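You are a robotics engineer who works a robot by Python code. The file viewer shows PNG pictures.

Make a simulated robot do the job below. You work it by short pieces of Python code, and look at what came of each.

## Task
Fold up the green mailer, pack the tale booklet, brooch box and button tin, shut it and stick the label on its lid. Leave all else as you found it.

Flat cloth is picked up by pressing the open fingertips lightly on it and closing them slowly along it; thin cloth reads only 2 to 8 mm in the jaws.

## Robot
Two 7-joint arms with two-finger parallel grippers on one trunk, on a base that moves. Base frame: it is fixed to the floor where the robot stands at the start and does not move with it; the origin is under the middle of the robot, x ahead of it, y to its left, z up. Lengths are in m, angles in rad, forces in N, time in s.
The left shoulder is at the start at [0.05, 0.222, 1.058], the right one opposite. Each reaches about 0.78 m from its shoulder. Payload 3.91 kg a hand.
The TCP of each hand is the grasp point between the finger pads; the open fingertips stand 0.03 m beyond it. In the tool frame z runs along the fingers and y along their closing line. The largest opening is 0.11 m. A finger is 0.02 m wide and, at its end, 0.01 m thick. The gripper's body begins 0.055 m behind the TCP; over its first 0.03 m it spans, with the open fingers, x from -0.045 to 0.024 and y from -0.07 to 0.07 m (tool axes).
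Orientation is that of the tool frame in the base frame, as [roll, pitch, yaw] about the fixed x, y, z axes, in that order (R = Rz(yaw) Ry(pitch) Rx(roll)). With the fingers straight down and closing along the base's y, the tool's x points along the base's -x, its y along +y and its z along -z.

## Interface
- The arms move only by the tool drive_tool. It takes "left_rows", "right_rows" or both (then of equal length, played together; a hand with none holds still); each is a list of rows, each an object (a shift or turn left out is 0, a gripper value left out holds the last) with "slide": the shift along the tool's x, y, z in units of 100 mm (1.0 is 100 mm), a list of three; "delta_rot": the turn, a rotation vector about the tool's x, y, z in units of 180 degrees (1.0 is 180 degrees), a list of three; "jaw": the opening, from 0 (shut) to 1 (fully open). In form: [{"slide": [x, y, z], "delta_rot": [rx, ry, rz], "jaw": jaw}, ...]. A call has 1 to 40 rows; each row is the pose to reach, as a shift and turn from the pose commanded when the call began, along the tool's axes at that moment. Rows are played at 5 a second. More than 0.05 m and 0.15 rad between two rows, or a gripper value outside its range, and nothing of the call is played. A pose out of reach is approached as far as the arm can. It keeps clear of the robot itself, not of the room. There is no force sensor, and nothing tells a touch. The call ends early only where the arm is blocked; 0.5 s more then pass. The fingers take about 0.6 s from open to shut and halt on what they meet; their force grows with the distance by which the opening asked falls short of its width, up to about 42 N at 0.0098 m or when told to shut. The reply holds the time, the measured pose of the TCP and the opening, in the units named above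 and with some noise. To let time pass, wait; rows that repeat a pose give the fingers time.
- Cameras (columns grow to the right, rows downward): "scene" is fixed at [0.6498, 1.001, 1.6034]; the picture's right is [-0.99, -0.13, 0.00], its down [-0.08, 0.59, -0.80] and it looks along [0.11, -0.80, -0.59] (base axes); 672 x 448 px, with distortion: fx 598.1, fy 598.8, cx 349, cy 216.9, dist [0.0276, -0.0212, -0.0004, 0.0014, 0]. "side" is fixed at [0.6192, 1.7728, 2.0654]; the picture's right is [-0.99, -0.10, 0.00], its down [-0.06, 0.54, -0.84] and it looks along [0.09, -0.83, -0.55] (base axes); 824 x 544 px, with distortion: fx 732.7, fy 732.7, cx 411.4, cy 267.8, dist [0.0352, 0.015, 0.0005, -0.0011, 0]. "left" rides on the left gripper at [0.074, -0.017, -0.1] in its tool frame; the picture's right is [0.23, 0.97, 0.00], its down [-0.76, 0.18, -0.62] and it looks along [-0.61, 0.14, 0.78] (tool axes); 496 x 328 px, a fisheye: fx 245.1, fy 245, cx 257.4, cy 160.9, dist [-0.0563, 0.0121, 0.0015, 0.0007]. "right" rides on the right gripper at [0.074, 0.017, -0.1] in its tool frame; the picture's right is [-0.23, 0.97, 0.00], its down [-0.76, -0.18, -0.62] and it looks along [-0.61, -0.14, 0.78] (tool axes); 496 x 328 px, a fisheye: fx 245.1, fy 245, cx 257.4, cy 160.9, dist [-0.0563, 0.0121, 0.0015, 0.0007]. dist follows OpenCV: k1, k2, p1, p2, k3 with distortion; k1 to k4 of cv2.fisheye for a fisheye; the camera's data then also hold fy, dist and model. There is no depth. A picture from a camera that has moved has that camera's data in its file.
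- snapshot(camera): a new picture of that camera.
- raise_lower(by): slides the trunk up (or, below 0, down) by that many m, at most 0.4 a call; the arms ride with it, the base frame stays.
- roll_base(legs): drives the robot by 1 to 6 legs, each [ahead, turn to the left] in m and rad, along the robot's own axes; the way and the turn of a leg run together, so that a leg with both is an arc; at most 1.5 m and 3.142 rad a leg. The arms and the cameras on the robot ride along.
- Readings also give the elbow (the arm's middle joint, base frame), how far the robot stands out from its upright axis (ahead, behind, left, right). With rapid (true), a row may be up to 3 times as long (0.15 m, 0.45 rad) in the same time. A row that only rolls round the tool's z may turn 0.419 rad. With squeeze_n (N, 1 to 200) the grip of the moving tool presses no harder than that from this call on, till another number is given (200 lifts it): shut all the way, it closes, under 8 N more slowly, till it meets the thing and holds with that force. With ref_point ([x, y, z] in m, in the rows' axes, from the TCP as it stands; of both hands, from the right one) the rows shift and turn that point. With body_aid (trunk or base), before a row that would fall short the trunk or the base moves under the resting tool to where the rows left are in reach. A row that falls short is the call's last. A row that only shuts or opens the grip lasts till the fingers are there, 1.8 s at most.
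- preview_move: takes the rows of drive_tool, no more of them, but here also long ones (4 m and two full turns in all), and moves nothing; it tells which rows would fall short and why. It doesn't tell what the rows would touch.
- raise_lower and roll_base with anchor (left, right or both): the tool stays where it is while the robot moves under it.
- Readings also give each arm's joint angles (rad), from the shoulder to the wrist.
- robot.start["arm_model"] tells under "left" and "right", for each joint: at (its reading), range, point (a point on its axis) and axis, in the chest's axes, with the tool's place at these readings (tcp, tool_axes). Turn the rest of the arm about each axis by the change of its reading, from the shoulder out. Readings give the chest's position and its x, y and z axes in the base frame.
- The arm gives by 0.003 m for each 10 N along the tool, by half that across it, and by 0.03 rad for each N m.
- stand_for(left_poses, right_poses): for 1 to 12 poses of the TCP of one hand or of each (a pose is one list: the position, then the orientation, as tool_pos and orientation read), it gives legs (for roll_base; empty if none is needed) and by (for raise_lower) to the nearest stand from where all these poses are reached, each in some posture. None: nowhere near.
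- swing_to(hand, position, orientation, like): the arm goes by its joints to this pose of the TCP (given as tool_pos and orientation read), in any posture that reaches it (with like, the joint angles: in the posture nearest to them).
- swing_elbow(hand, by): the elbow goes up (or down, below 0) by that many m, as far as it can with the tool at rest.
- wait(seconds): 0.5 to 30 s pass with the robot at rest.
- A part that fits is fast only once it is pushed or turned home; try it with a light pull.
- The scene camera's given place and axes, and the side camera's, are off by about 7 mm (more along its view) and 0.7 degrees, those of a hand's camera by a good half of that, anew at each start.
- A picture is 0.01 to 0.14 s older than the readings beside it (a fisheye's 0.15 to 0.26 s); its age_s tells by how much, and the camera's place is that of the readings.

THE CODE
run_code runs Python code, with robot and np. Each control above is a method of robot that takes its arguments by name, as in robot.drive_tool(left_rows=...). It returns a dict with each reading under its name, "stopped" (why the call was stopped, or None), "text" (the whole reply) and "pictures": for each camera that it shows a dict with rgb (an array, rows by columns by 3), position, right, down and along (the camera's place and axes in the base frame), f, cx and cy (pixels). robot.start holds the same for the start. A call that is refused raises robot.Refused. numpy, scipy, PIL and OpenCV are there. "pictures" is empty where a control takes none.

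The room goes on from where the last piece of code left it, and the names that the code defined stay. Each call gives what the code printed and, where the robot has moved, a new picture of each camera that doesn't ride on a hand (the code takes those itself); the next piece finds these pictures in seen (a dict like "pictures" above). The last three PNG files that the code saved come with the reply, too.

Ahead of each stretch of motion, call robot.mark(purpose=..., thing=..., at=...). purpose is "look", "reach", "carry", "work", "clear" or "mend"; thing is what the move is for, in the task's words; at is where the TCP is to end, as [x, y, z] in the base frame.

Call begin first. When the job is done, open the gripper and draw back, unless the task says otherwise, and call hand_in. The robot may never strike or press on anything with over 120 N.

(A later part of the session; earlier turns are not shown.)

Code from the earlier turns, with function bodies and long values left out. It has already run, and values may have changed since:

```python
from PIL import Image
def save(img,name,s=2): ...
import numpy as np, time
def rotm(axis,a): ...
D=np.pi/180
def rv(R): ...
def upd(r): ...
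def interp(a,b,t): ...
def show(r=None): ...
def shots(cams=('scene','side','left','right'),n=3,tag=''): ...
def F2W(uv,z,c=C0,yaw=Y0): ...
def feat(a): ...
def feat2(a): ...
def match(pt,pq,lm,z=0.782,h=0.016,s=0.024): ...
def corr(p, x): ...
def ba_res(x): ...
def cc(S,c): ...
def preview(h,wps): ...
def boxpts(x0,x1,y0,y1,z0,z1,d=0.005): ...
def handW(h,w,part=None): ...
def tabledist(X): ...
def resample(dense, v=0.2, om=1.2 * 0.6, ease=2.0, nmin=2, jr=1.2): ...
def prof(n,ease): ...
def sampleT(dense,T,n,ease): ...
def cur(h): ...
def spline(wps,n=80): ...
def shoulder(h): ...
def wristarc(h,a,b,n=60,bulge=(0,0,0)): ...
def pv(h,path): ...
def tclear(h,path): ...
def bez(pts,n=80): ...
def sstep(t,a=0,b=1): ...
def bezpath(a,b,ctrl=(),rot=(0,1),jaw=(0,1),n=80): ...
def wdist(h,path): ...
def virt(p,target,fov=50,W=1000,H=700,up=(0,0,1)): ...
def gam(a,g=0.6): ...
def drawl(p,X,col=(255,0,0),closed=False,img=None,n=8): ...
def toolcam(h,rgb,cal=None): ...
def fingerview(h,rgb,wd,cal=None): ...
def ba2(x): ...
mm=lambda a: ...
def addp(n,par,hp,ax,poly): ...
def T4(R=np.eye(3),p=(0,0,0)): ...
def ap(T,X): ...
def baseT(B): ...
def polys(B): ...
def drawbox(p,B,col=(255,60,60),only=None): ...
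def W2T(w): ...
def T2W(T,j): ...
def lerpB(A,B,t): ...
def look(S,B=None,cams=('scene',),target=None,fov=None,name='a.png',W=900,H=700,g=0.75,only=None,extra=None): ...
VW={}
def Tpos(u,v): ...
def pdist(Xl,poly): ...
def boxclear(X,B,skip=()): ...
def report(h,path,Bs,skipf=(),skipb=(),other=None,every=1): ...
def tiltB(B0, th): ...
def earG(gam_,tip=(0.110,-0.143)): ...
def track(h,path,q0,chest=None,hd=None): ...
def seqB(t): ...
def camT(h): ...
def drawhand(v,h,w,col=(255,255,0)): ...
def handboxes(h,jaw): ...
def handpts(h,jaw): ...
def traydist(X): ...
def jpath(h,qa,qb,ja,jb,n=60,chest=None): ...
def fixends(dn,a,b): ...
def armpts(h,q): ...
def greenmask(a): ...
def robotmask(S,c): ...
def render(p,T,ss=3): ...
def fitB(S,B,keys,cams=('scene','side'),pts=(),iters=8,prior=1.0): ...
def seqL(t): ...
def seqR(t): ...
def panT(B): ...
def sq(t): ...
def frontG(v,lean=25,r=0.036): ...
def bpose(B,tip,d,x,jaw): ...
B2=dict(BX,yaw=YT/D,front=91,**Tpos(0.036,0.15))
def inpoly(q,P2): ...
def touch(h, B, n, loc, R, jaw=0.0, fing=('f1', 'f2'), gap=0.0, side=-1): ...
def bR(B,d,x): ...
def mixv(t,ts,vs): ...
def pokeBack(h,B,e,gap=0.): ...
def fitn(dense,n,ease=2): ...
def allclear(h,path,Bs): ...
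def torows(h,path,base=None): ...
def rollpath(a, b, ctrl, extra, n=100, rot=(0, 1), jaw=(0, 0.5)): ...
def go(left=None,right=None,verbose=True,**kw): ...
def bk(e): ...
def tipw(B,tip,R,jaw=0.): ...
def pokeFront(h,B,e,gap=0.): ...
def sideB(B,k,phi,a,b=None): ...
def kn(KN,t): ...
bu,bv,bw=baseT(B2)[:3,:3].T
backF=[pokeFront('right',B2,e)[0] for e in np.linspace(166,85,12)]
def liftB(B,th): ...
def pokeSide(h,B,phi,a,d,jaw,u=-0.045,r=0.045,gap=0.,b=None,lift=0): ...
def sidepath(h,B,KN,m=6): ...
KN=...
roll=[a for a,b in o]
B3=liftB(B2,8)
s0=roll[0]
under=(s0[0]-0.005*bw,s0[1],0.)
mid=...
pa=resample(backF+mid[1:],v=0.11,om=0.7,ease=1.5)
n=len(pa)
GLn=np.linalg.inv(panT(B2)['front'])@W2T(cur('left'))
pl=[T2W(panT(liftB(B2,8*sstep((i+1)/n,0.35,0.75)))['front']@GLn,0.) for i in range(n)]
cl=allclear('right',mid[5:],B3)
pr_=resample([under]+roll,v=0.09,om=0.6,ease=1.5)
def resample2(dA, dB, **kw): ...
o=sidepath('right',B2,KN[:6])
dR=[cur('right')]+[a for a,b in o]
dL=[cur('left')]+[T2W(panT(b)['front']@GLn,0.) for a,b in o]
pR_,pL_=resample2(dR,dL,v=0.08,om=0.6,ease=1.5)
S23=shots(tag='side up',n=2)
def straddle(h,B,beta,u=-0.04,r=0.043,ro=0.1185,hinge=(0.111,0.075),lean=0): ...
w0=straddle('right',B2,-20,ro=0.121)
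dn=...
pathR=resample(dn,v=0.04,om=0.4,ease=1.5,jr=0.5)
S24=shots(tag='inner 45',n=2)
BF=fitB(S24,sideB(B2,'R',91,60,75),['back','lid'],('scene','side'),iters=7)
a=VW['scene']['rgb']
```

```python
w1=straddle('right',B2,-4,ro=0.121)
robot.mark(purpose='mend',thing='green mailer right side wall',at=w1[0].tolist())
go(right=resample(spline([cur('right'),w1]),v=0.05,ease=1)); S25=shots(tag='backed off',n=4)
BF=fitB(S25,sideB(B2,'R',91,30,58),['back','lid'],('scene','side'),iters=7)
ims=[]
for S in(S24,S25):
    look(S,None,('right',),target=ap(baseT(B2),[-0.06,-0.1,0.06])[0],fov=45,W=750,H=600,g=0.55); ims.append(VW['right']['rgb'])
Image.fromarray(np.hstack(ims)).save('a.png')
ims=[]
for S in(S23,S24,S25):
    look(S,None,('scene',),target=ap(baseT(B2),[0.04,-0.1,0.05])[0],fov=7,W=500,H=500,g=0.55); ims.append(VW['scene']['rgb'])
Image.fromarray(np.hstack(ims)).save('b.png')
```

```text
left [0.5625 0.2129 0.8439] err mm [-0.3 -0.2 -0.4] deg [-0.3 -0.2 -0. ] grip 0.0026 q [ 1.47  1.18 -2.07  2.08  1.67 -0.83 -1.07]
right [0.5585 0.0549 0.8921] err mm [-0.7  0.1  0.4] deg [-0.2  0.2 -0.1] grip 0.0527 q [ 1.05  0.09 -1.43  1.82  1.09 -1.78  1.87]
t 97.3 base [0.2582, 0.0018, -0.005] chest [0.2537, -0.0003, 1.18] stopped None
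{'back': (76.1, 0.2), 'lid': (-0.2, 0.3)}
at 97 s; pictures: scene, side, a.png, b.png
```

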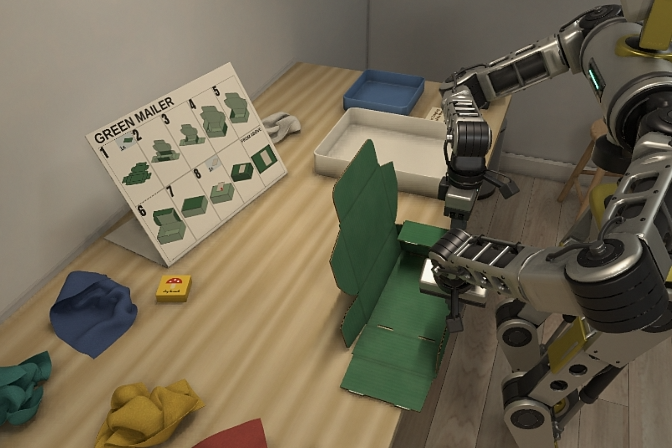

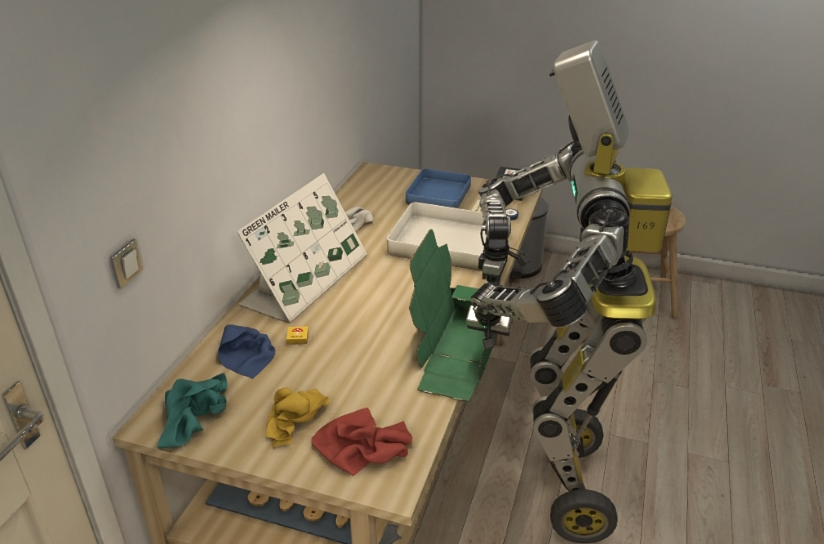

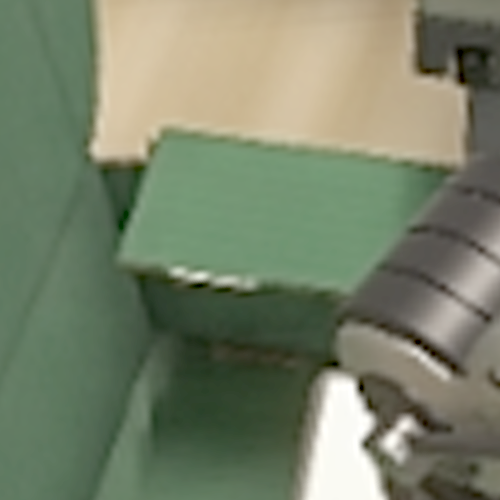

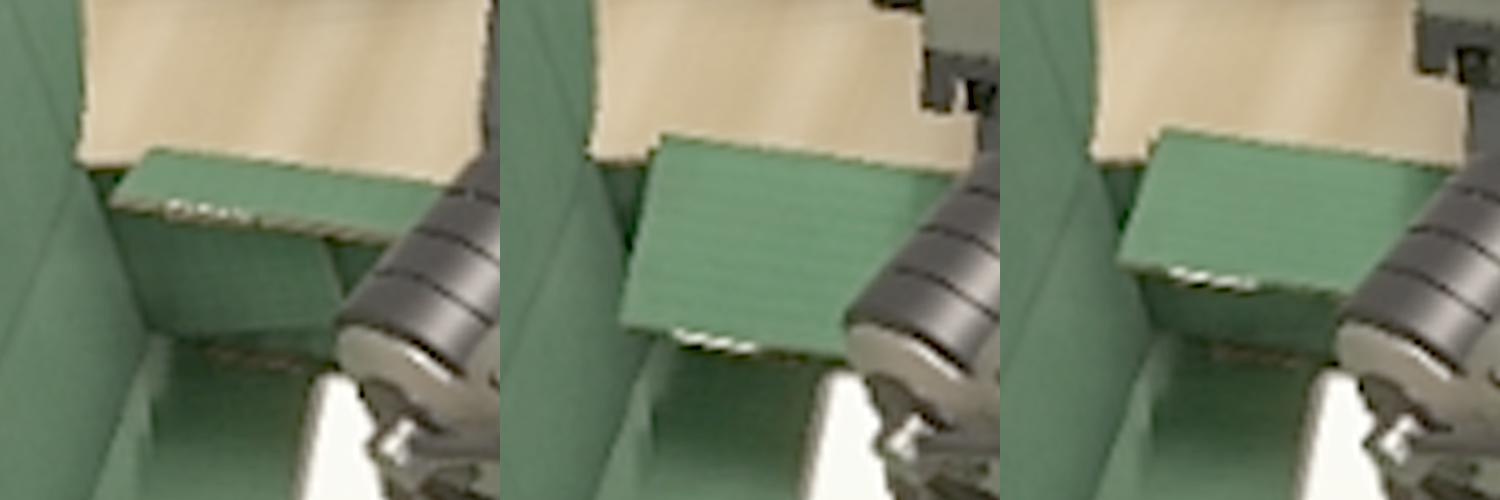

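```python
ims=[]
for S in(S23,S24,S25):
    look(S,None,('right',),target=ap(baseT(B2),[-0.065,-0.095,0.065])[0],fov=42,W=540,H=540,g=0.5,name='c.png'); ims.append(VW['right']['rgb'].copy())
ims2=[]
for S,B in zip((S23,S24,S25),(sideB(B2,'R',91,25,40),sideB(B2,'R',91,20,85),sideB(B2,'R',91,20,65))):
    look(S,B,('right',),target=ap(baseT(B2),[-0.065,-0.095,0.065])[0],fov=42,W=540,H=540,g=0.5,name='c.png',only=('front','outR','spR','inR')); ims2.append(VW['right']['rgb'].copy())
Image.fromarray(np.vstack([np.hstack(ims),np.hstack(ims2)])).save('c.png')
```

```text
at 97 s; pictures: c.png
```

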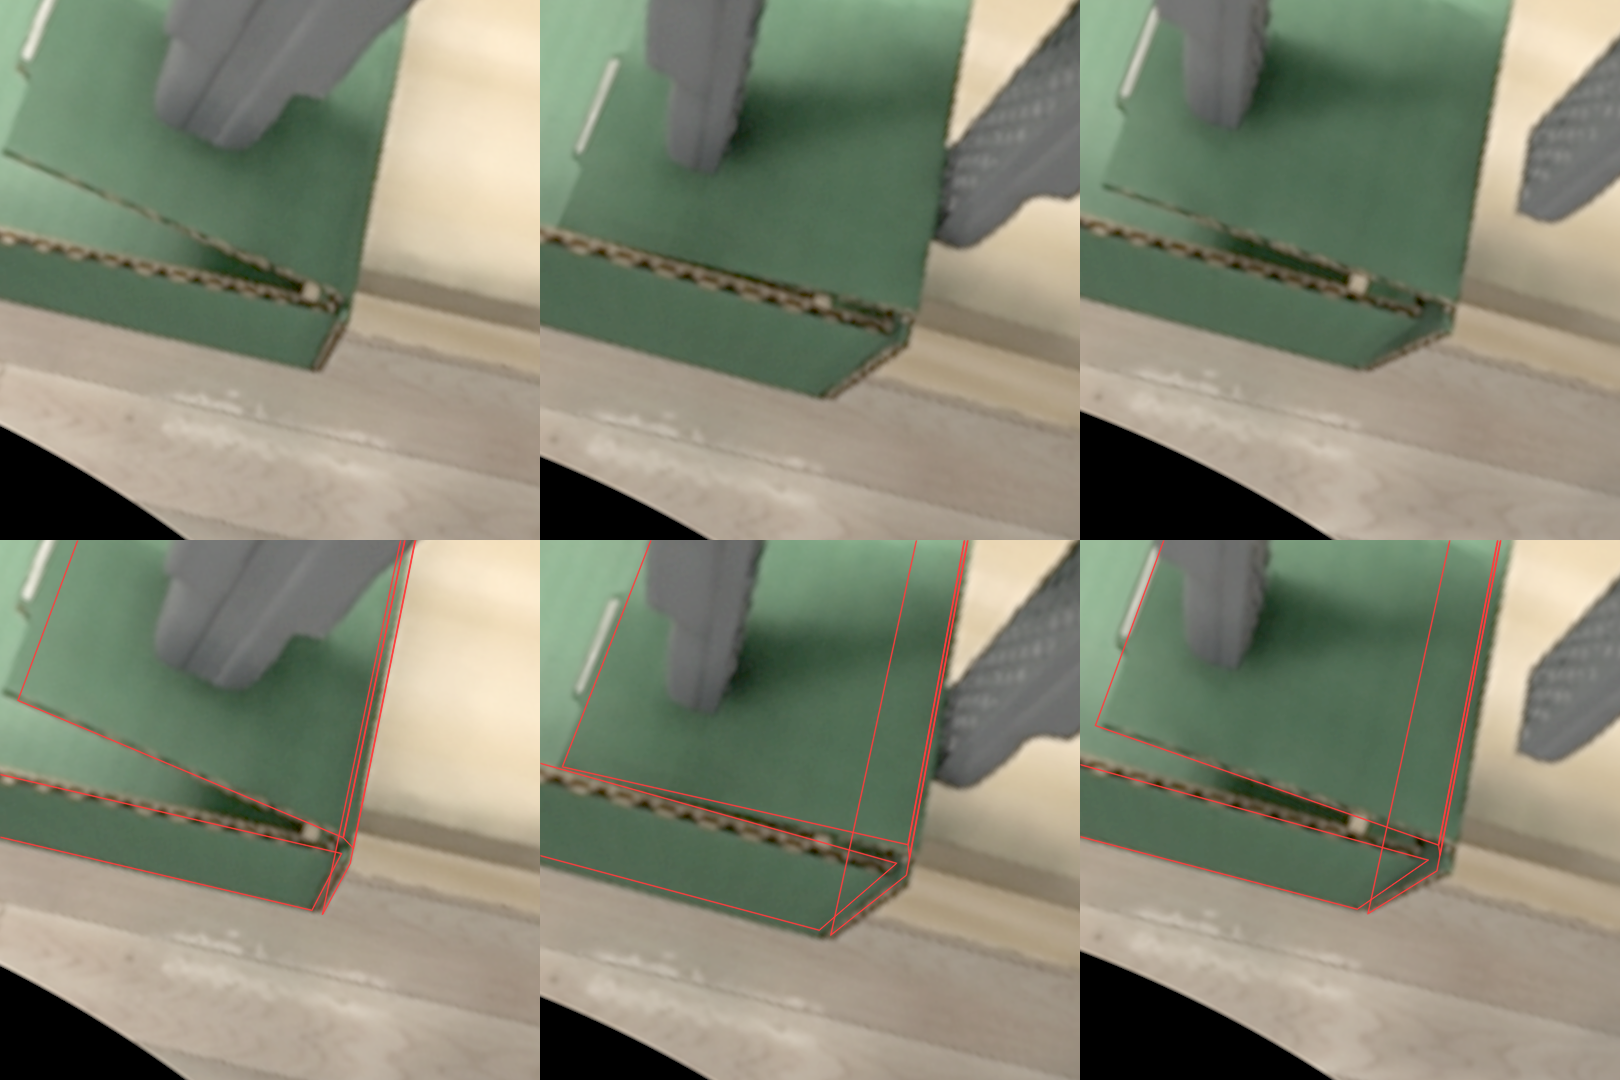

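```python
Brest=sideB(dict(B2,back=76),'R',52,11,50)
def nudge(bk_,gap=0.):
    B=dict(Brest,back=bk_); return touch('right',B,'duR',(0.186,-0.128),bR(B2,(0.1,-0.88,0.45),(-1,0,0)),gap=gap),B
n0=nudge(76,0.012)[0]; Rn=n0[1]
tipb=lambda w: ap(np.linalg.inv(baseT(B2)),w[0]+0.03*w[1][:,2])[0]
print(tipb(n0).round(3),tipb(nudge(94)[0]).round(3))
r0=cur('right')
out=spline([r0,tipw(B2,(-0.04,-0.105,0.112),bR(B2,(0,-0.25,0.97),(-1,0,0)),0.2),tipw(B2,(-0.035,-0.165,0.122),bR(B2,(0,-0.6,0.8),(-1,0,0))),tipw(B2,(0.03,-0.19,0.118),bR(B2,(0.05,-0.8,0.6),(-1,0,0))),tipw(B2,(0.115,-0.185,0.11),Rn),n0],60)
nd=[nudge(b) for b in np.linspace(76,95,8)]
report('right',out[20::6],Brest,other=[cur('left')]); report('right',[a for a,b in nd],[b for a,b in nd],skipf=('duR',),every=3)
pathR=resample(out,v=0.13,om=0.65,ease=1.5); pn=resample([n0]+[a for a,b in nd],v=0.05,ease=1)
if pv('right',pathR+pn).startswith('every') and allclear('right',out[30:],Brest).min()>6:
    robot.mark(purpose='mend',thing='green mailer back wall',at=pn[-1][0].tolist())
    go(right=pathR+pn+[pn[-1]]*3); S26=shots(tag='nudged',n=2)
    BF=fitB(S26,dict(Brest,back=90),['back','lid','duR','outR','inR'],('scene','side','left','right'),iters=8)
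    look(S26,BF,('scene','right'),target=np.array([0.64,0.03,0.85]),W=750,H=650)
```

```text
[ 0.127 -0.128  0.102] [ 0.078 -0.128  0.113]
 0 fing inR 0 body inR 85 table 114 tray 127 wr 0.27 hand 184
 1 fing inR 25 body inR 104 table 117 tray 99 wr 0.25 hand 213
 2 fing inR 38 body duR 96 table 114 tray 78 wr 0.28 hand 230
 3 fing inR 42 body duR 82 table 110 tray 61 wr 0.32 hand 244
 4 fing duR 24 body duR 68 table 106 tray 51 wr 0.37 hand 260
 5 fing duR 18 body duR 69 table 95 tray 43 wr 0.41 hand 274
 6 fing duR 13 body duR 40 table 90 tray 52 wr 0.43 hand 252
 0 fing lid 19 body duR 16 table 90 tray 66 wr 0.42
 3 fing inR 19 body duR 17 table 96 tray 70 wr 0.41
 6 fing inR 3 body duR 19 table 98 tray 72 wr 0.39
 7 fing inR 0 body duR 19 table 98 tray 72 wr 0.39
preview: every row is in reach
left [0.5627 0.2126 0.8439] err mm [-0.1 -0.5 -0.4] deg [-0.1  0.1 -0.6] grip 0.0026 q [ 1.47  1.18 -2.07  2.07  1.67 -0.83 -1.08]
right [ 0.6619 -0.0303  0.9077] err mm [-0.2  0.2 -0. ] deg [-0.   0.1 -0.4] grip 0.0002 q [ 0.71  0.78 -1.1   1.83  1.77 -0.67  0.68]
t 102.5 base [0.2582, 0.0018, -0.005] chest [0.2527, -0.0006, 1.1785] stopped None
{'back': (97.4, 0.1), 'lid': (-5.7, 0.1), 'duR': (-0.1, 0.1), 'outR': (44.1, 0.1), 'inR': (61.7, 0.3)}
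at 103 s; pictures: scene, side, a.png
```

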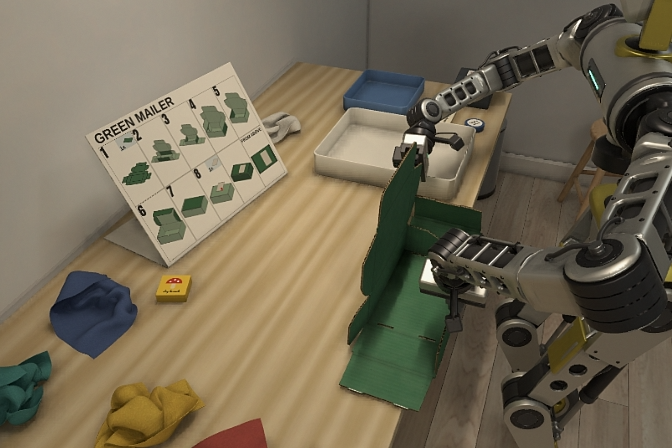

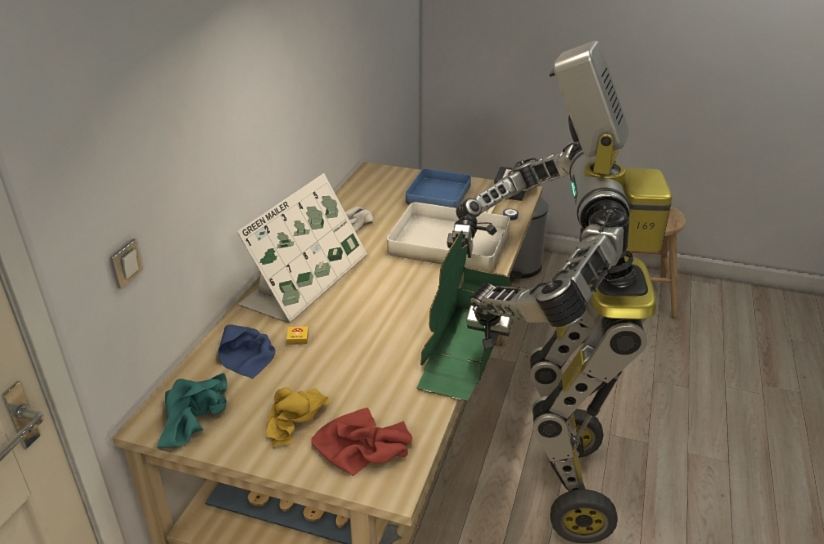

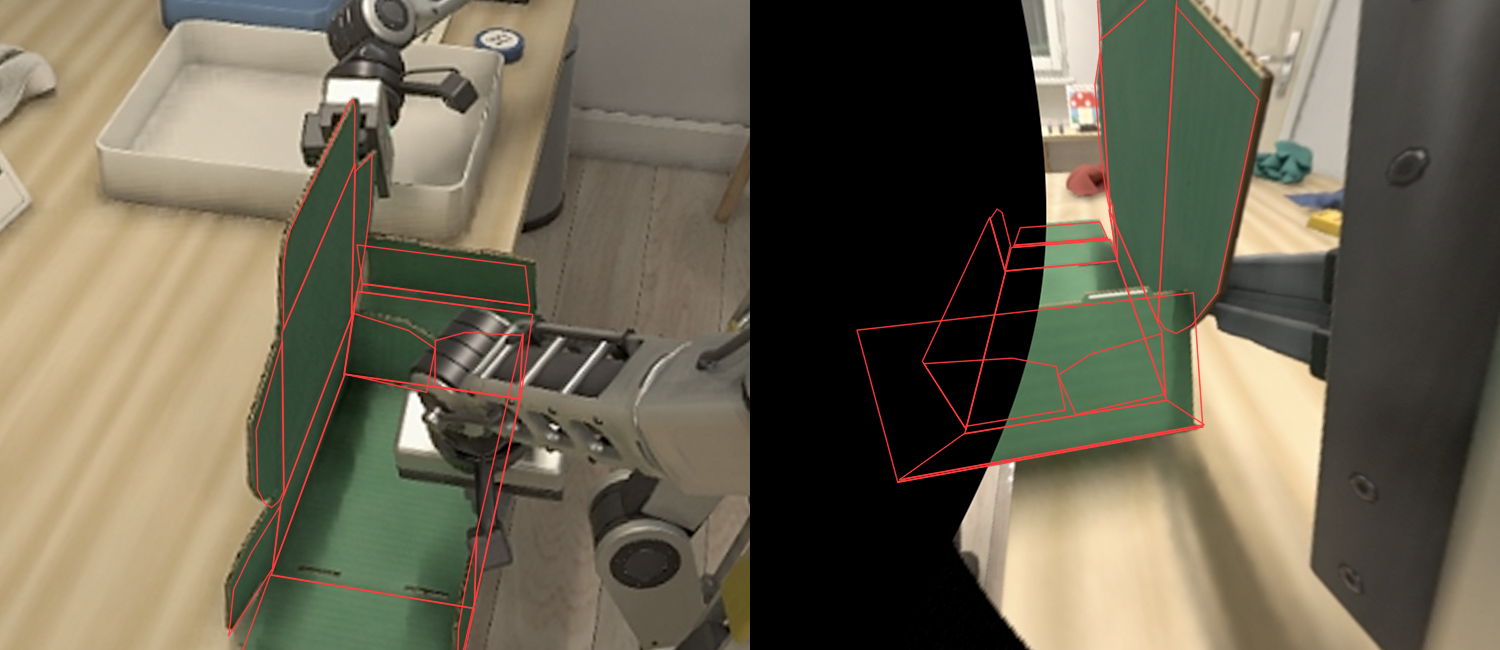

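```python
Br=sideB(dict(B2,back=88),'R',44,11,58); U=-0.015
ks=[(44,11,58,(0,-0.75,0.66)),(60,13,56,(0,-0.6,0.8)),(76,15,54,(0,-0.4,0.92)),(91,18,50,(0,-0.18,0.98))]
pk=[pokeSide('right',B2,p_,a_,d_,0.,U,0.043,b=b_)[0] for p_,a_,b_,d_ in ks]
r0=cur('right'); w0=straddle('right',B2,-18,u=U,ro=0.121)
dn=spline([r0,tipw(B2,(0.098,-0.14,0.112),Rn),tipw(B2,(0.085,-0.185,0.108),Rn),tipw(B2,(0.02,-0.195,0.103),interp(r0,pk[0],0.7)[1]),*pk,w0],90)
pathR=resample(dn,v=0.14,om=0.7,ease=1.3,jr=1.5); print(len(pathR),[round(w[2],2) for w in pathR]); report('right',dn[6:45:6],Br)
if pv('right',pathR).startswith('every'):
    robot.mark(purpose='work',thing='green mailer right side wall',at=pathR[-1][0].tolist())
    go(right=pathR); S27=shots(tag='side up2',n=2)
    BF=fitB(S27,sideB(dict(B2,back=85),'R',91,20,50),['back','lid'],('scene','side'),iters=8)
    look(S27,BF,('scene','right'),target=np.array([0.62,0.03,0.85]),W=750,H=650)
```

```text
15 [np.float64(0.0), np.float64(0.0), np.float64(0.0), np.float64(0.0), np.float64(0.0), np.float64(0.0), np.float64(0.0), np.float64(0.0), np.float64(0.0), np.float64(0.0), np.float64(0.0), np.float64(0.0), np.float64(0.06), np.float64(0.35), np.float64(0.46)]
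 0 fing duR 6 body duR 26 table 98 tray 67 wr 0.40
 1 fing duR 6 body duR 49 table 96 tray 53 wr 0.40
 2 fing duR 21 body duR 68 table 94 tray 41 wr 0.38
 3 fing duR 28 body duR 65 table 98 tray 44 wr 0.35
 4 fing inR 36 body duR 68 table 96 tray 46 wr 0.31
 5 fing inR 27 body duR 70 table 93 tray 51 wr 0.29
 6 fing inR 4 body duR 65 table 86 tray 64 wr 0.28
preview: every row is in reach
left [0.5632 0.2128 0.8443] err mm [ 0.4 -0.3  0. ] deg [-0.3 -0.2  0. ] grip 0.0024 q [ 1.47  1.18 -2.07  2.08  1.67 -0.83 -1.07]
right [0.5826 0.0471 0.9042] err mm [-0.7 -0.9 -0.3] deg [ 0.   0.2 -0.4] grip 0.0505 q [ 1.11  0.11 -1.41  1.78  1.14 -1.76  1.82]
t 106.3 base [0.2582, 0.0018, -0.005] chest [0.2526, -0.0007, 1.1784] stopped None
{'back': (83.1, 0.2), 'lid': (-0.3, 0.3)}
at 106 s; pictures: scene, side, a.png
```

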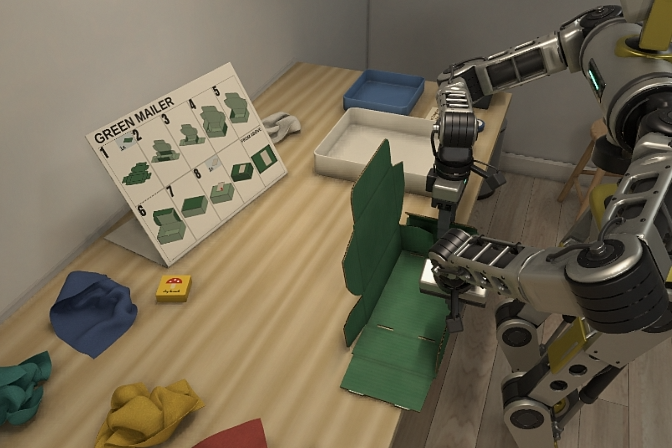

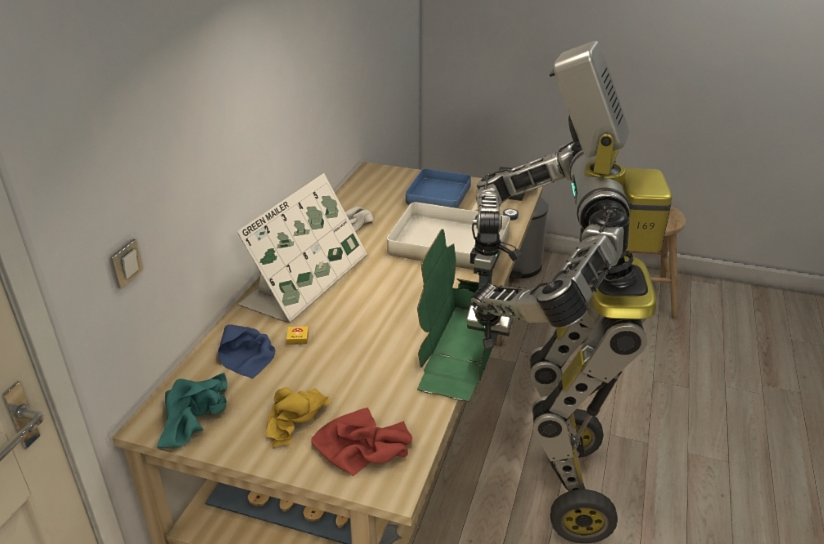

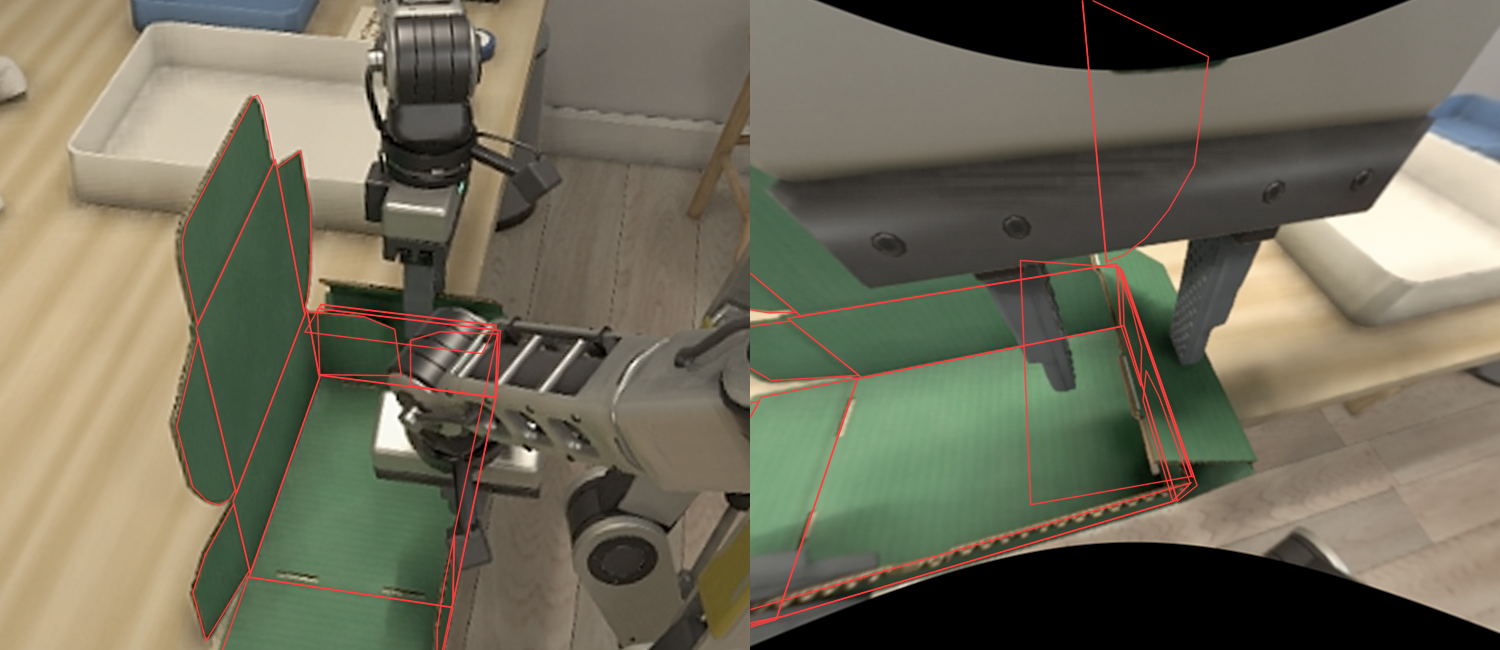

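```python
BF=fitB(S27,sideB(dict(B2,back=83),'R',55,25,80),['outR','spR','inR'],('scene','side','right','left'),iters=8)
look(S27,BF,('right',),target=ap(baseT(B2),[-0.02,-0.12,0.07])[0],fov=70,W=750,H=550,only=('outR','spR','inR','efR'))
def hook(h,B,phi,tau,w,zr=0.058,u=-0.015,gap=0.):
    # outer finger's pad tip edge on the outer wall at zr from its crease
    s=-1 if h=='right' else 1; f=phi*D; t=tau*D
    ro=0.116+zr*np.cos(f)+(0.0015+gap)*np.sin(f); zo=zr*np.sin(f)-(0.0015+gap)*np.cos(f)
    return tipw(B,(u,s*(ro-w/2*np.cos(t)),zo+w/2*np.sin(t)),bR(B,(0,s*np.sin(t),np.cos(t)),(-1,0,0)),w/0.11)
for phi,tau,w,zr in((46,30,0.085,0.060),(46,40,0.085,0.060),(60,40,0.08,0.06),(75,38,0.07,0.06),(90,35,0.06,0.06),(91,15,0.055,0.063)):
    B=sideB(dict(B2,back=83),'R',phi,12,60); ww=hook('right',B2,phi,tau,w,zr)
    print(phi,tau,w,'f1',{k:round(v*1e3) for k,v in boxclear(handW('right',ww,('f1',)),B).items() if v<0.02},'f2',{k:round(v*1e3) for k,v in boxclear(handW('right',ww,('f2',)),B).items() if v<0.02},'body',{k:round(v*1e3) for k,v in boxclear(handW('right',ww,('body',)),B).items() if v<0.03},round(traydist(handW('right',ww)).min()*1e3))
```

```text
{'outR': (65.5, 0.3), 'spR': (22.4, 2.3), 'inR': (101.7, 10.7)}
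46 30 0.085 f1 {} f2 {'outR': 0, 'spR': 0, 'inR': 0} body {} 113
46 40 0.085 f1 {'inR': 19} f2 {'outR': 0, 'spR': 0, 'inR': 2} body {} 93
60 40 0.08 f1 {'inR': 6} f2 {'outR': 0, 'spR': 2, 'inR': 6} body {} 105
75 38 0.07 f1 {'inR': 0} f2 {'efR': 19, 'outR': 0, 'spR': 5, 'inR': 10} body {} 120
90 35 0.06 f1 {'inR': 0} f2 {'efR': 4, 'ebR': 16, 'outR': 0, 'spR': 7, 'inR': 13} body {} 135
91 15 0.055 f1 {'inR': 0} f2 {'efR': 2, 'ebR': 16, 'outR': 0, 'spR': 3, 'inR': 7} body {} 169
at 106 s; pictures: a.png
```

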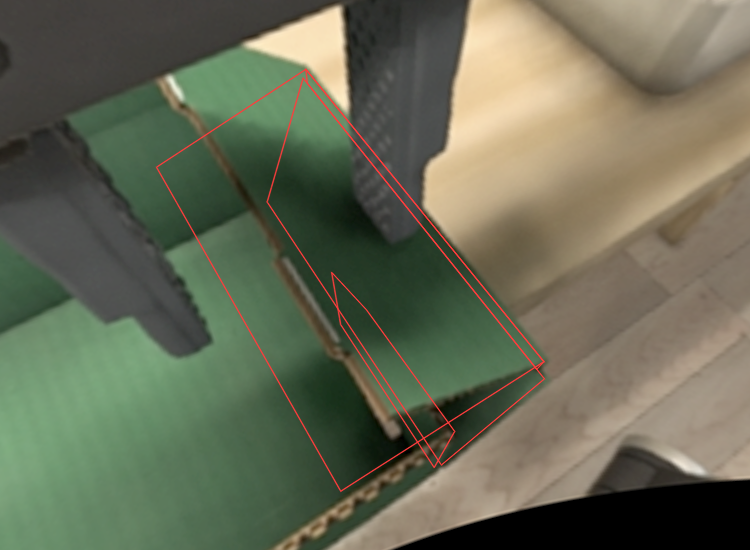

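```python
r0=cur('right')
def hookw(ro,zo,tau,w,h='right',u=-0.015,B=None):
    s=-1 if h=='right' else 1; t=tau*D; B=B or B2
    return tipw(B,(u,s*(ro-w/2*np.cos(t)),zo+w/2*np.sin(t)),bR(B,(0,s*np.sin(t),np.cos(t)),(-1,0,0)),w/0.11)
wp=[r0,hookw(0.165,0.092,10,0.095),hookw(0.182,0.062,22,0.11),hook('right',B2,50,30,0.11,0.058,gap=0.003),hook('right',B2,70,38,0.11,0.058),hook('right',B2,90,44,0.10,0.060),hook('right',B2,91,40,0.066,0.062),hook('right',B2,91,20,0.054,0.063),straddle('right',B2,22,u=U,ro=0.118)]
pathR=resample(spline(wp,100),v=0.14,om=0.72,ease=1.2,jr=1.3); print(len(pathR),[round(float(w[2]),2) for w in pathR],min(traydist(handW('right',w)).min() for w in pathR))
if pv('right',pathR).startswith('every'):
    robot.mark(purpose='work',thing='green mailer right side wall',at=pathR[-1][0].tolist())
    go(right=pathR); S28=shots(tag='inner 22',n=2)
    BF=fitB(S28,sideB(dict(B2,back=81),'R',91,40,70),['back','lid'],('scene','side'),iters=8)
    look(S28,BF,('scene',),target=np.array([0.62,0.03,0.84]),fov=13,W=750,H=600,only=('back',),name='c.png'); a=VW['scene']['rgb']
    look(S28,None,('right',),target=ap(baseT(B2),[-0.03,-0.09,0.06])[0],fov=70,W=750,H=600,g=0.55,name='c.png'); Image.fromarray(np.hstack([a,VW['right']['rgb']])).save('c.png')
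```

```text
13 [0.57, 0.82, 0.94, 1.0, 1.0, 0.95, 0.74, 0.58, 0.53, 0.49, 0.47, 0.44, 0.43] 0.11230895412386965
preview: every row is in reach
left [0.5614 0.214  0.8431] err mm [-1.4  0.9 -1.2] deg [-0.1 -0.1  0.2] grip 0.0024 q [ 1.47  1.19 -2.07  2.08  1.67 -0.83 -1.07]
right [0.5841 0.0491 0.8801] err mm [ 0.4 -0.4  8.3] deg [-0.6 -0.1  0.1] grip 0.0691 q [ 1.05  0.1  -1.42  1.74  1.07 -1.74  1.78]
t 109.4 base [0.2582, 0.0017, -0.005] chest [0.2517, 0.0007, 1.1796] stopped None
{'back': (81.0, 0.2), 'lid': (-0.0, 0.3)}
at 109 s; pictures: scene, side, c.png
```

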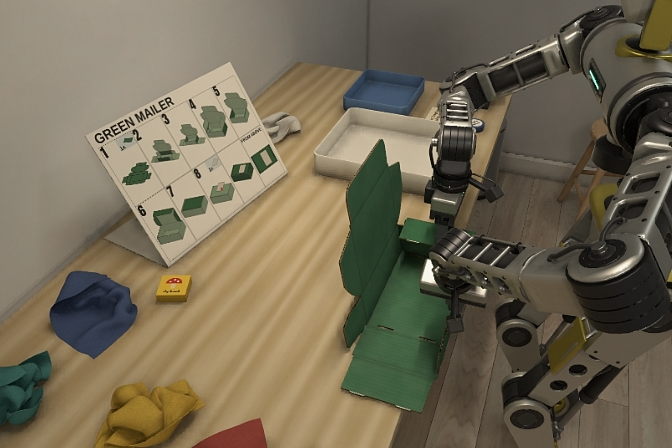

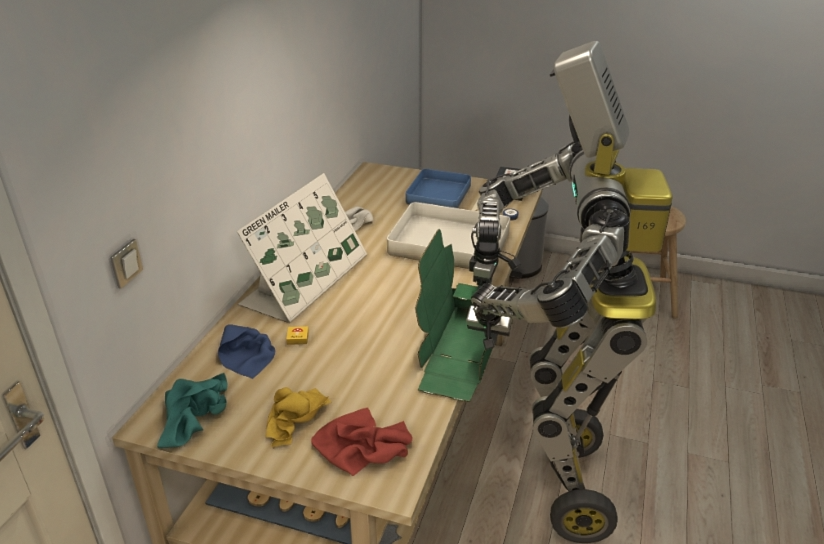

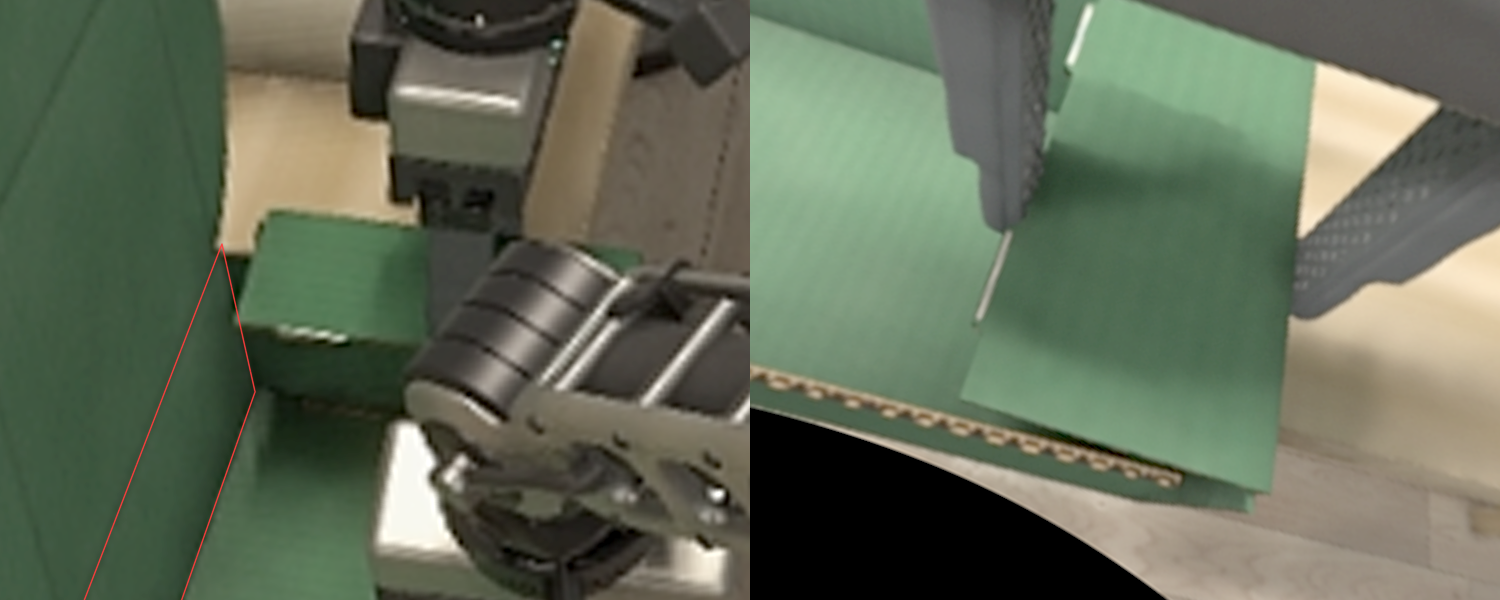

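```python
r0=cur('right'); W_=0.055; J_=W_/0.11
Brest=sideB(dict(B2,back=79),'R',44,11,58)
def nudge2(bk_,gap=0.):
    B=dict(Brest,back=bk_); w=touch('right',B,'duR',(0.186,-0.126),Rn,J_,gap=gap); return w,B
n0=nudge2(78,0.012)[0]
up=[(r0[0]+0.008*bw,r0[1],0.9),(r0[0]+0.012*bw-0.004*bv,r0[1],0.9)]
out=spline([up[-1],hookw(0.165,0.115,12,0.085),hookw(0.215,0.115,35,0.06),tipw(B2,(0.04,-0.205,0.118),bR(B2,(0.05,-0.8,0.6),(-1,0,0)),J_),tipw(B2,(0.115,-0.19,0.11),Rn,J_),n0],60)
nd=[nudge2(b) for b in np.linspace(78,95,8)]
report('right',out[8::6],Brest); report('right',[a for a,b in nd],[b for a,b in nd],skipf=('duR',),every=7)
pathR=up+resample(out,v=0.13,om=0.65,ease=1.2); pn=resample([n0]+[a for a,b in nd],v=0.05,ease=1)
# the roll that follows
hk=[hook('right',B2,45,58,W_,0.06,gap=0.004),hook('right',B2,58,52,W_,0.06),hook('right',B2,72,43,W_,0.06),hook('right',B2,90,26,0.054,0.06),hook('right',B2,91,10,0.051,0.060),straddle('right',B2,26,u=U,ro=0.1178)]
pre_=hookw(0.198,0.052,60,W_,u=0.02)
dn2=spline([pn[-1],tipw(B2,(0.098,-0.145,0.112),Rn,J_),tipw(B2,(0.088,-0.195,0.10),Rn,J_),pre_,*hk],100)
report('right',dn2[4:50:5],dict(Brest,back=87)); print([round(traydist(handW('right',w)).min()*1e3) for w in dn2[::6]])
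roll2=resample(dn2,v=0.14,om=0.7,ease=1.2); print(len(pathR),len(roll2)); t=pv('right',pathR+pn+roll2)
```

```text
0 fing inR 7 body inR 78 table 110 tray 160 wr 0.35
 1 fing inR 23 body duR 81 table 112 tray 146 wr 0.32
 2 fing inR 27 body duR 89 table 110 tray 118 wr 0.27
 3 fing inR 38 body duR 101 table 110 tray 99 wr 0.25
 4 fing inR 45 body duR 96 table 99 tray 80 wr 0.28
 5 fing inR 46 body duR 85 table 88 tray 57 wr 0.32
 6 fing duR 12 body duR 74 table 82 tray 46 wr 0.37
 7 fing duR 7 body duR 74 table 77 tray 40 wr 0.42
 8 fing duR 15 body duR 40 table 72 tray 52 wr 0.43
 0 fing lid 5 body duR 15 table 73 tray 67 wr 0.43
 7 fing inR 0 body duR 17 table 80 tray 73 wr 0.39
 0 fing duR 0 body duR 22 table 79 tray 69 wr 0.40
 1 fing duR 5 body duR 35 table 79 tray 62 wr 0.40
 2 fing duR 4 body duR 58 table 75 tray 46 wr 0.40
 3 fing duR 10 body duR 77 table 68 tray 30 wr 0.40
 4 fing duR 13 body duR 75 table 61 tray 24 wr 0.38
 5 fing inR 25 body duR 71 table 53 tray 20 wr 0.35
 6 fing inR 15 body duR 72 table 45 tray 19 wr 0.33
 7 fing inR 0 body duR 72 table 38 tray 21 wr 0.32
 8 fing inR 0 body inR 63 table 32 tray 27 wr 0.32
 9 fing outR 0 body inR 52 table 33 tray 40 wr 0.32
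[73, 67, 54, 33, 25, 20, 19, 25, 38, 58, 79, 99, 124, 146, 161, 173, 181]
18 17
preview: every row is in reach
at 109 s; pictures: scene, side
```

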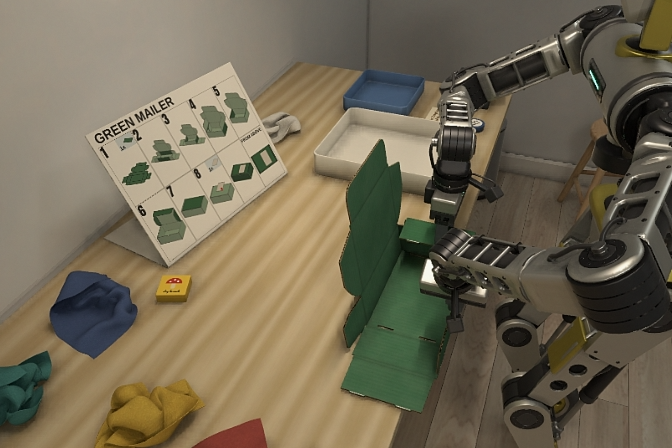

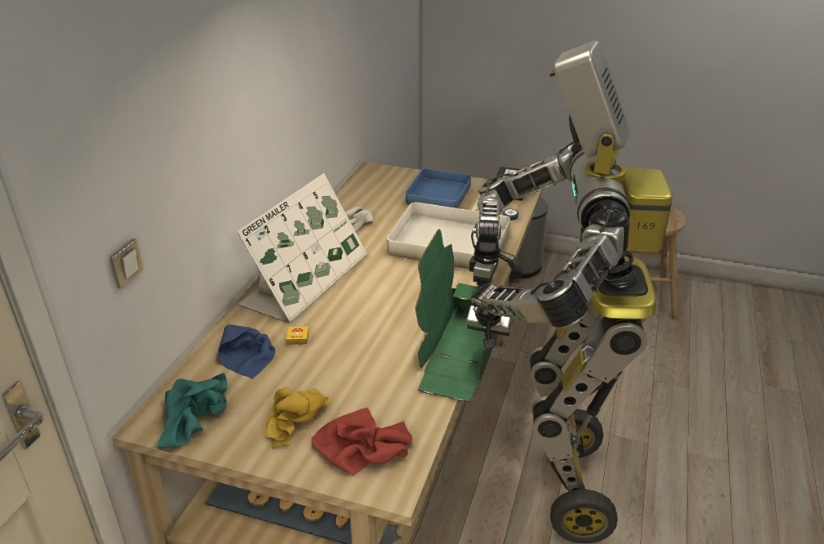

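```python
out=spline([up[-1],hookw(0.165,0.115,12,0.085),hookw(0.215,0.115,35,0.06),tipw(B2,(0.04,-0.215,0.116),bR(B2,(0.05,-0.8,0.6),(-1,0,0)),J_),tipw(B2,(0.118,-0.205,0.108),Rn,J_),n0],60)
nd=[nudge2(b) for b in np.linspace(78,93.5,8)]
pathR=up+resample(out,v=0.13,om=0.65,ease=1.2); pn=resample([n0]+[a for a,b in nd],v=0.05,ease=1)
print(allclear('right',out[10:],Brest))
robot.mark(purpose='mend',thing='green mailer back wall',at=pn[-1][0].tolist())
go(right=pathR+pn+[pn[-1]]*4); S29=shots(tag='nudged2',n=2)
BF=fitB(S29,dict(Brest,back=92),['back','lid','pitch','outR','inR'],('scene','side','left','right'),iters=8)
look(S29,BF,('scene','right'),target=np.array([0.64,0.03,0.85]),W=750,H=650)
```

```text
[15. 33. 71.]
left [0.5624 0.2118 0.8431] err mm [-0.4 -1.3 -1.2] deg [-0.2 -0.1 -0.3] grip 0.0024 q [ 1.47  1.18 -2.07  2.08  1.67 -0.83 -1.08]
right [ 0.6621 -0.0276  0.9043] err mm [-1.1  1.1 -3.2] deg [-0.   0.1 -0.2] grip 0.055 q [ 0.68  0.75 -1.06  1.83  1.74 -0.7   0.68]
t 115.4 base [0.2582, 0.0018, -0.005] chest [0.2528, 0.0006, 1.1789] stopped None
{'back': (93.9, 0.1), 'lid': (0.1, 0.1), 'pitch': (0.7, 0.0), 'outR': (44.6, 0.1), 'inR': (40.8, 0.3)}
at 115 s; pictures: scene, side, a.png
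```

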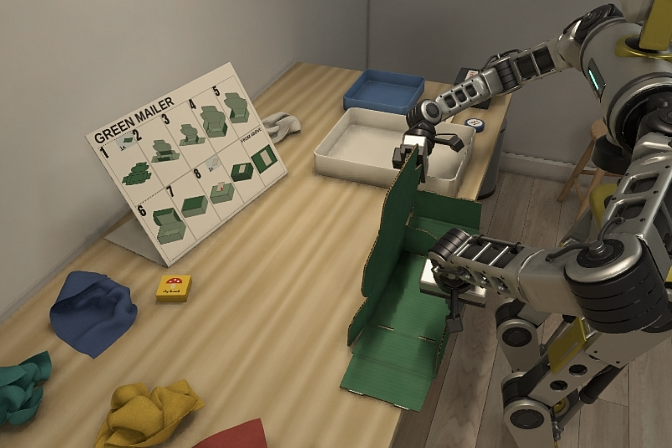

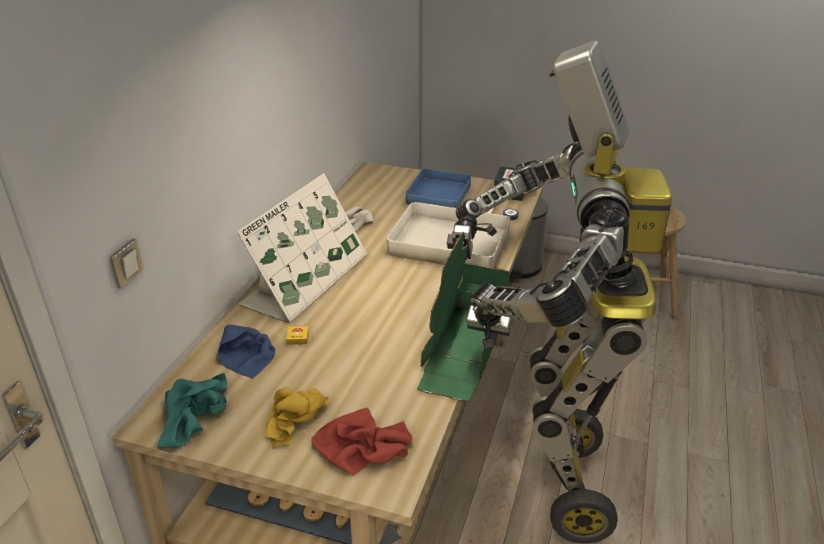

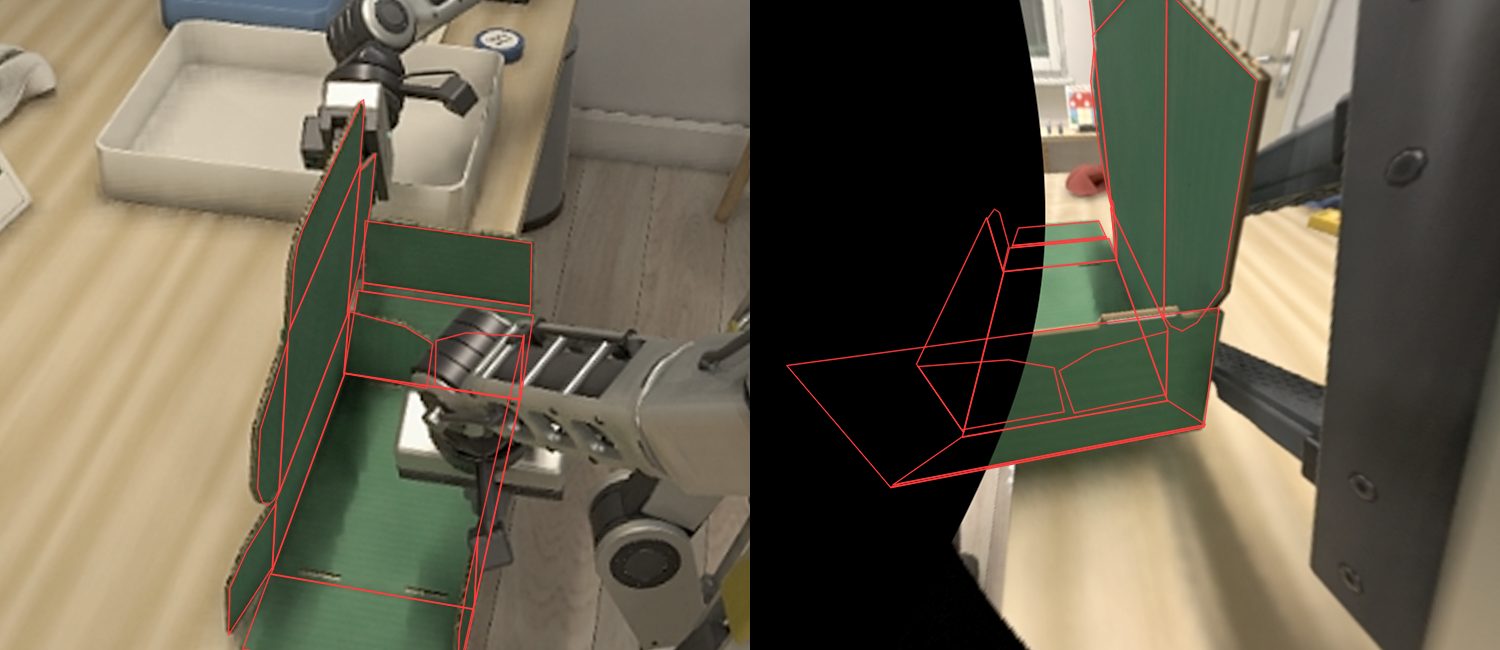

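```python
Brest=sideB(dict(B2,back=87),'R',44.6,11,41)
pre_=hookw(0.209,0.058,58,W_,u=0.025)
dn2=spline([cur('right'),tipw(B2,(0.098,-0.147,0.112),Rn,J_),tipw(B2,(0.09,-0.208,0.10),Rn,J_),pre_,*hk],100)
report('right',dn2[10:45:5],Brest)
roll2=resample(dn2,v=0.14,om=0.7,ease=1.2); print(len(roll2),min(traydist(handW('right',w)).min() for w in dn2[::3]))
robot.mark(purpose='work',thing='green mailer right side wall',at=roll2[-1][0].tolist())
go(right=roll2); S30=shots(tag='inner 26',n=2)
BF=fitB(S30,sideB(dict(B2,back=83),'R',91,40,70),['back','lid'],('scene','side'),iters=8)
def dual(S,B,tg=(-0.03,-0.09,0.06),h='right',only=('back',),fov=70):
    look(S,B,('scene',),target=ap(baseT(B2),[0,tg[1],0.06])[0],fov=13,W=750,H=600,only=only,name='c.png'); a=VW['scene']['rgb']
    look(S,None,(h,),target=ap(baseT(B2),tg)[0],fov=fov,W=750,H=600,g=0.55,name='c.png'); Image.fromarray(np.hstack([a,VW[h]['rgb']])).save('c.png')
dual(S30,BF)
```

```text
0 fing duR 6 body duR 42 table 79 tray 58 wr 0.40
 1 fing duR 6 body duR 71 table 74 tray 39 wr 0.40
 2 fing duR 24 body duR 90 table 67 tray 24 wr 0.39
 3 fing duR 24 body duR 86 table 62 tray 21 wr 0.37
 4 fing inR 18 body duR 79 table 56 tray 20 wr 0.35
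 5 fing inR 8 body duR 75 table 50 tray 22 wr 0.32
 6 fing inR 0 body inR 67 table 40 tray 23 wr 0.32
17 0.020775412498301005
left [0.5628 0.2116 0.8432] err mm [ 0.  -1.5 -1.1] deg [-0.3 -0.1  0.1] grip 0.0024 q [ 1.47  1.18 -2.07  2.08  1.67 -0.83 -1.07]
right [0.5833 0.0489 0.8688] err mm [-0.3 -0.2 -0.2] deg [ 0.   0.2 -0. ] grip 0.0468 q [ 0.94  0.1  -1.34  1.74  0.96 -1.79  1.72]
t 119.5 base [0.2582, 0.0017, -0.005] chest [0.2526, 0.0005, 1.1787] stopped None
{'back': (81.6, 0.2), 'lid': (0.7, 0.3)}
at 120 s; pictures: scene, side, c.png
```

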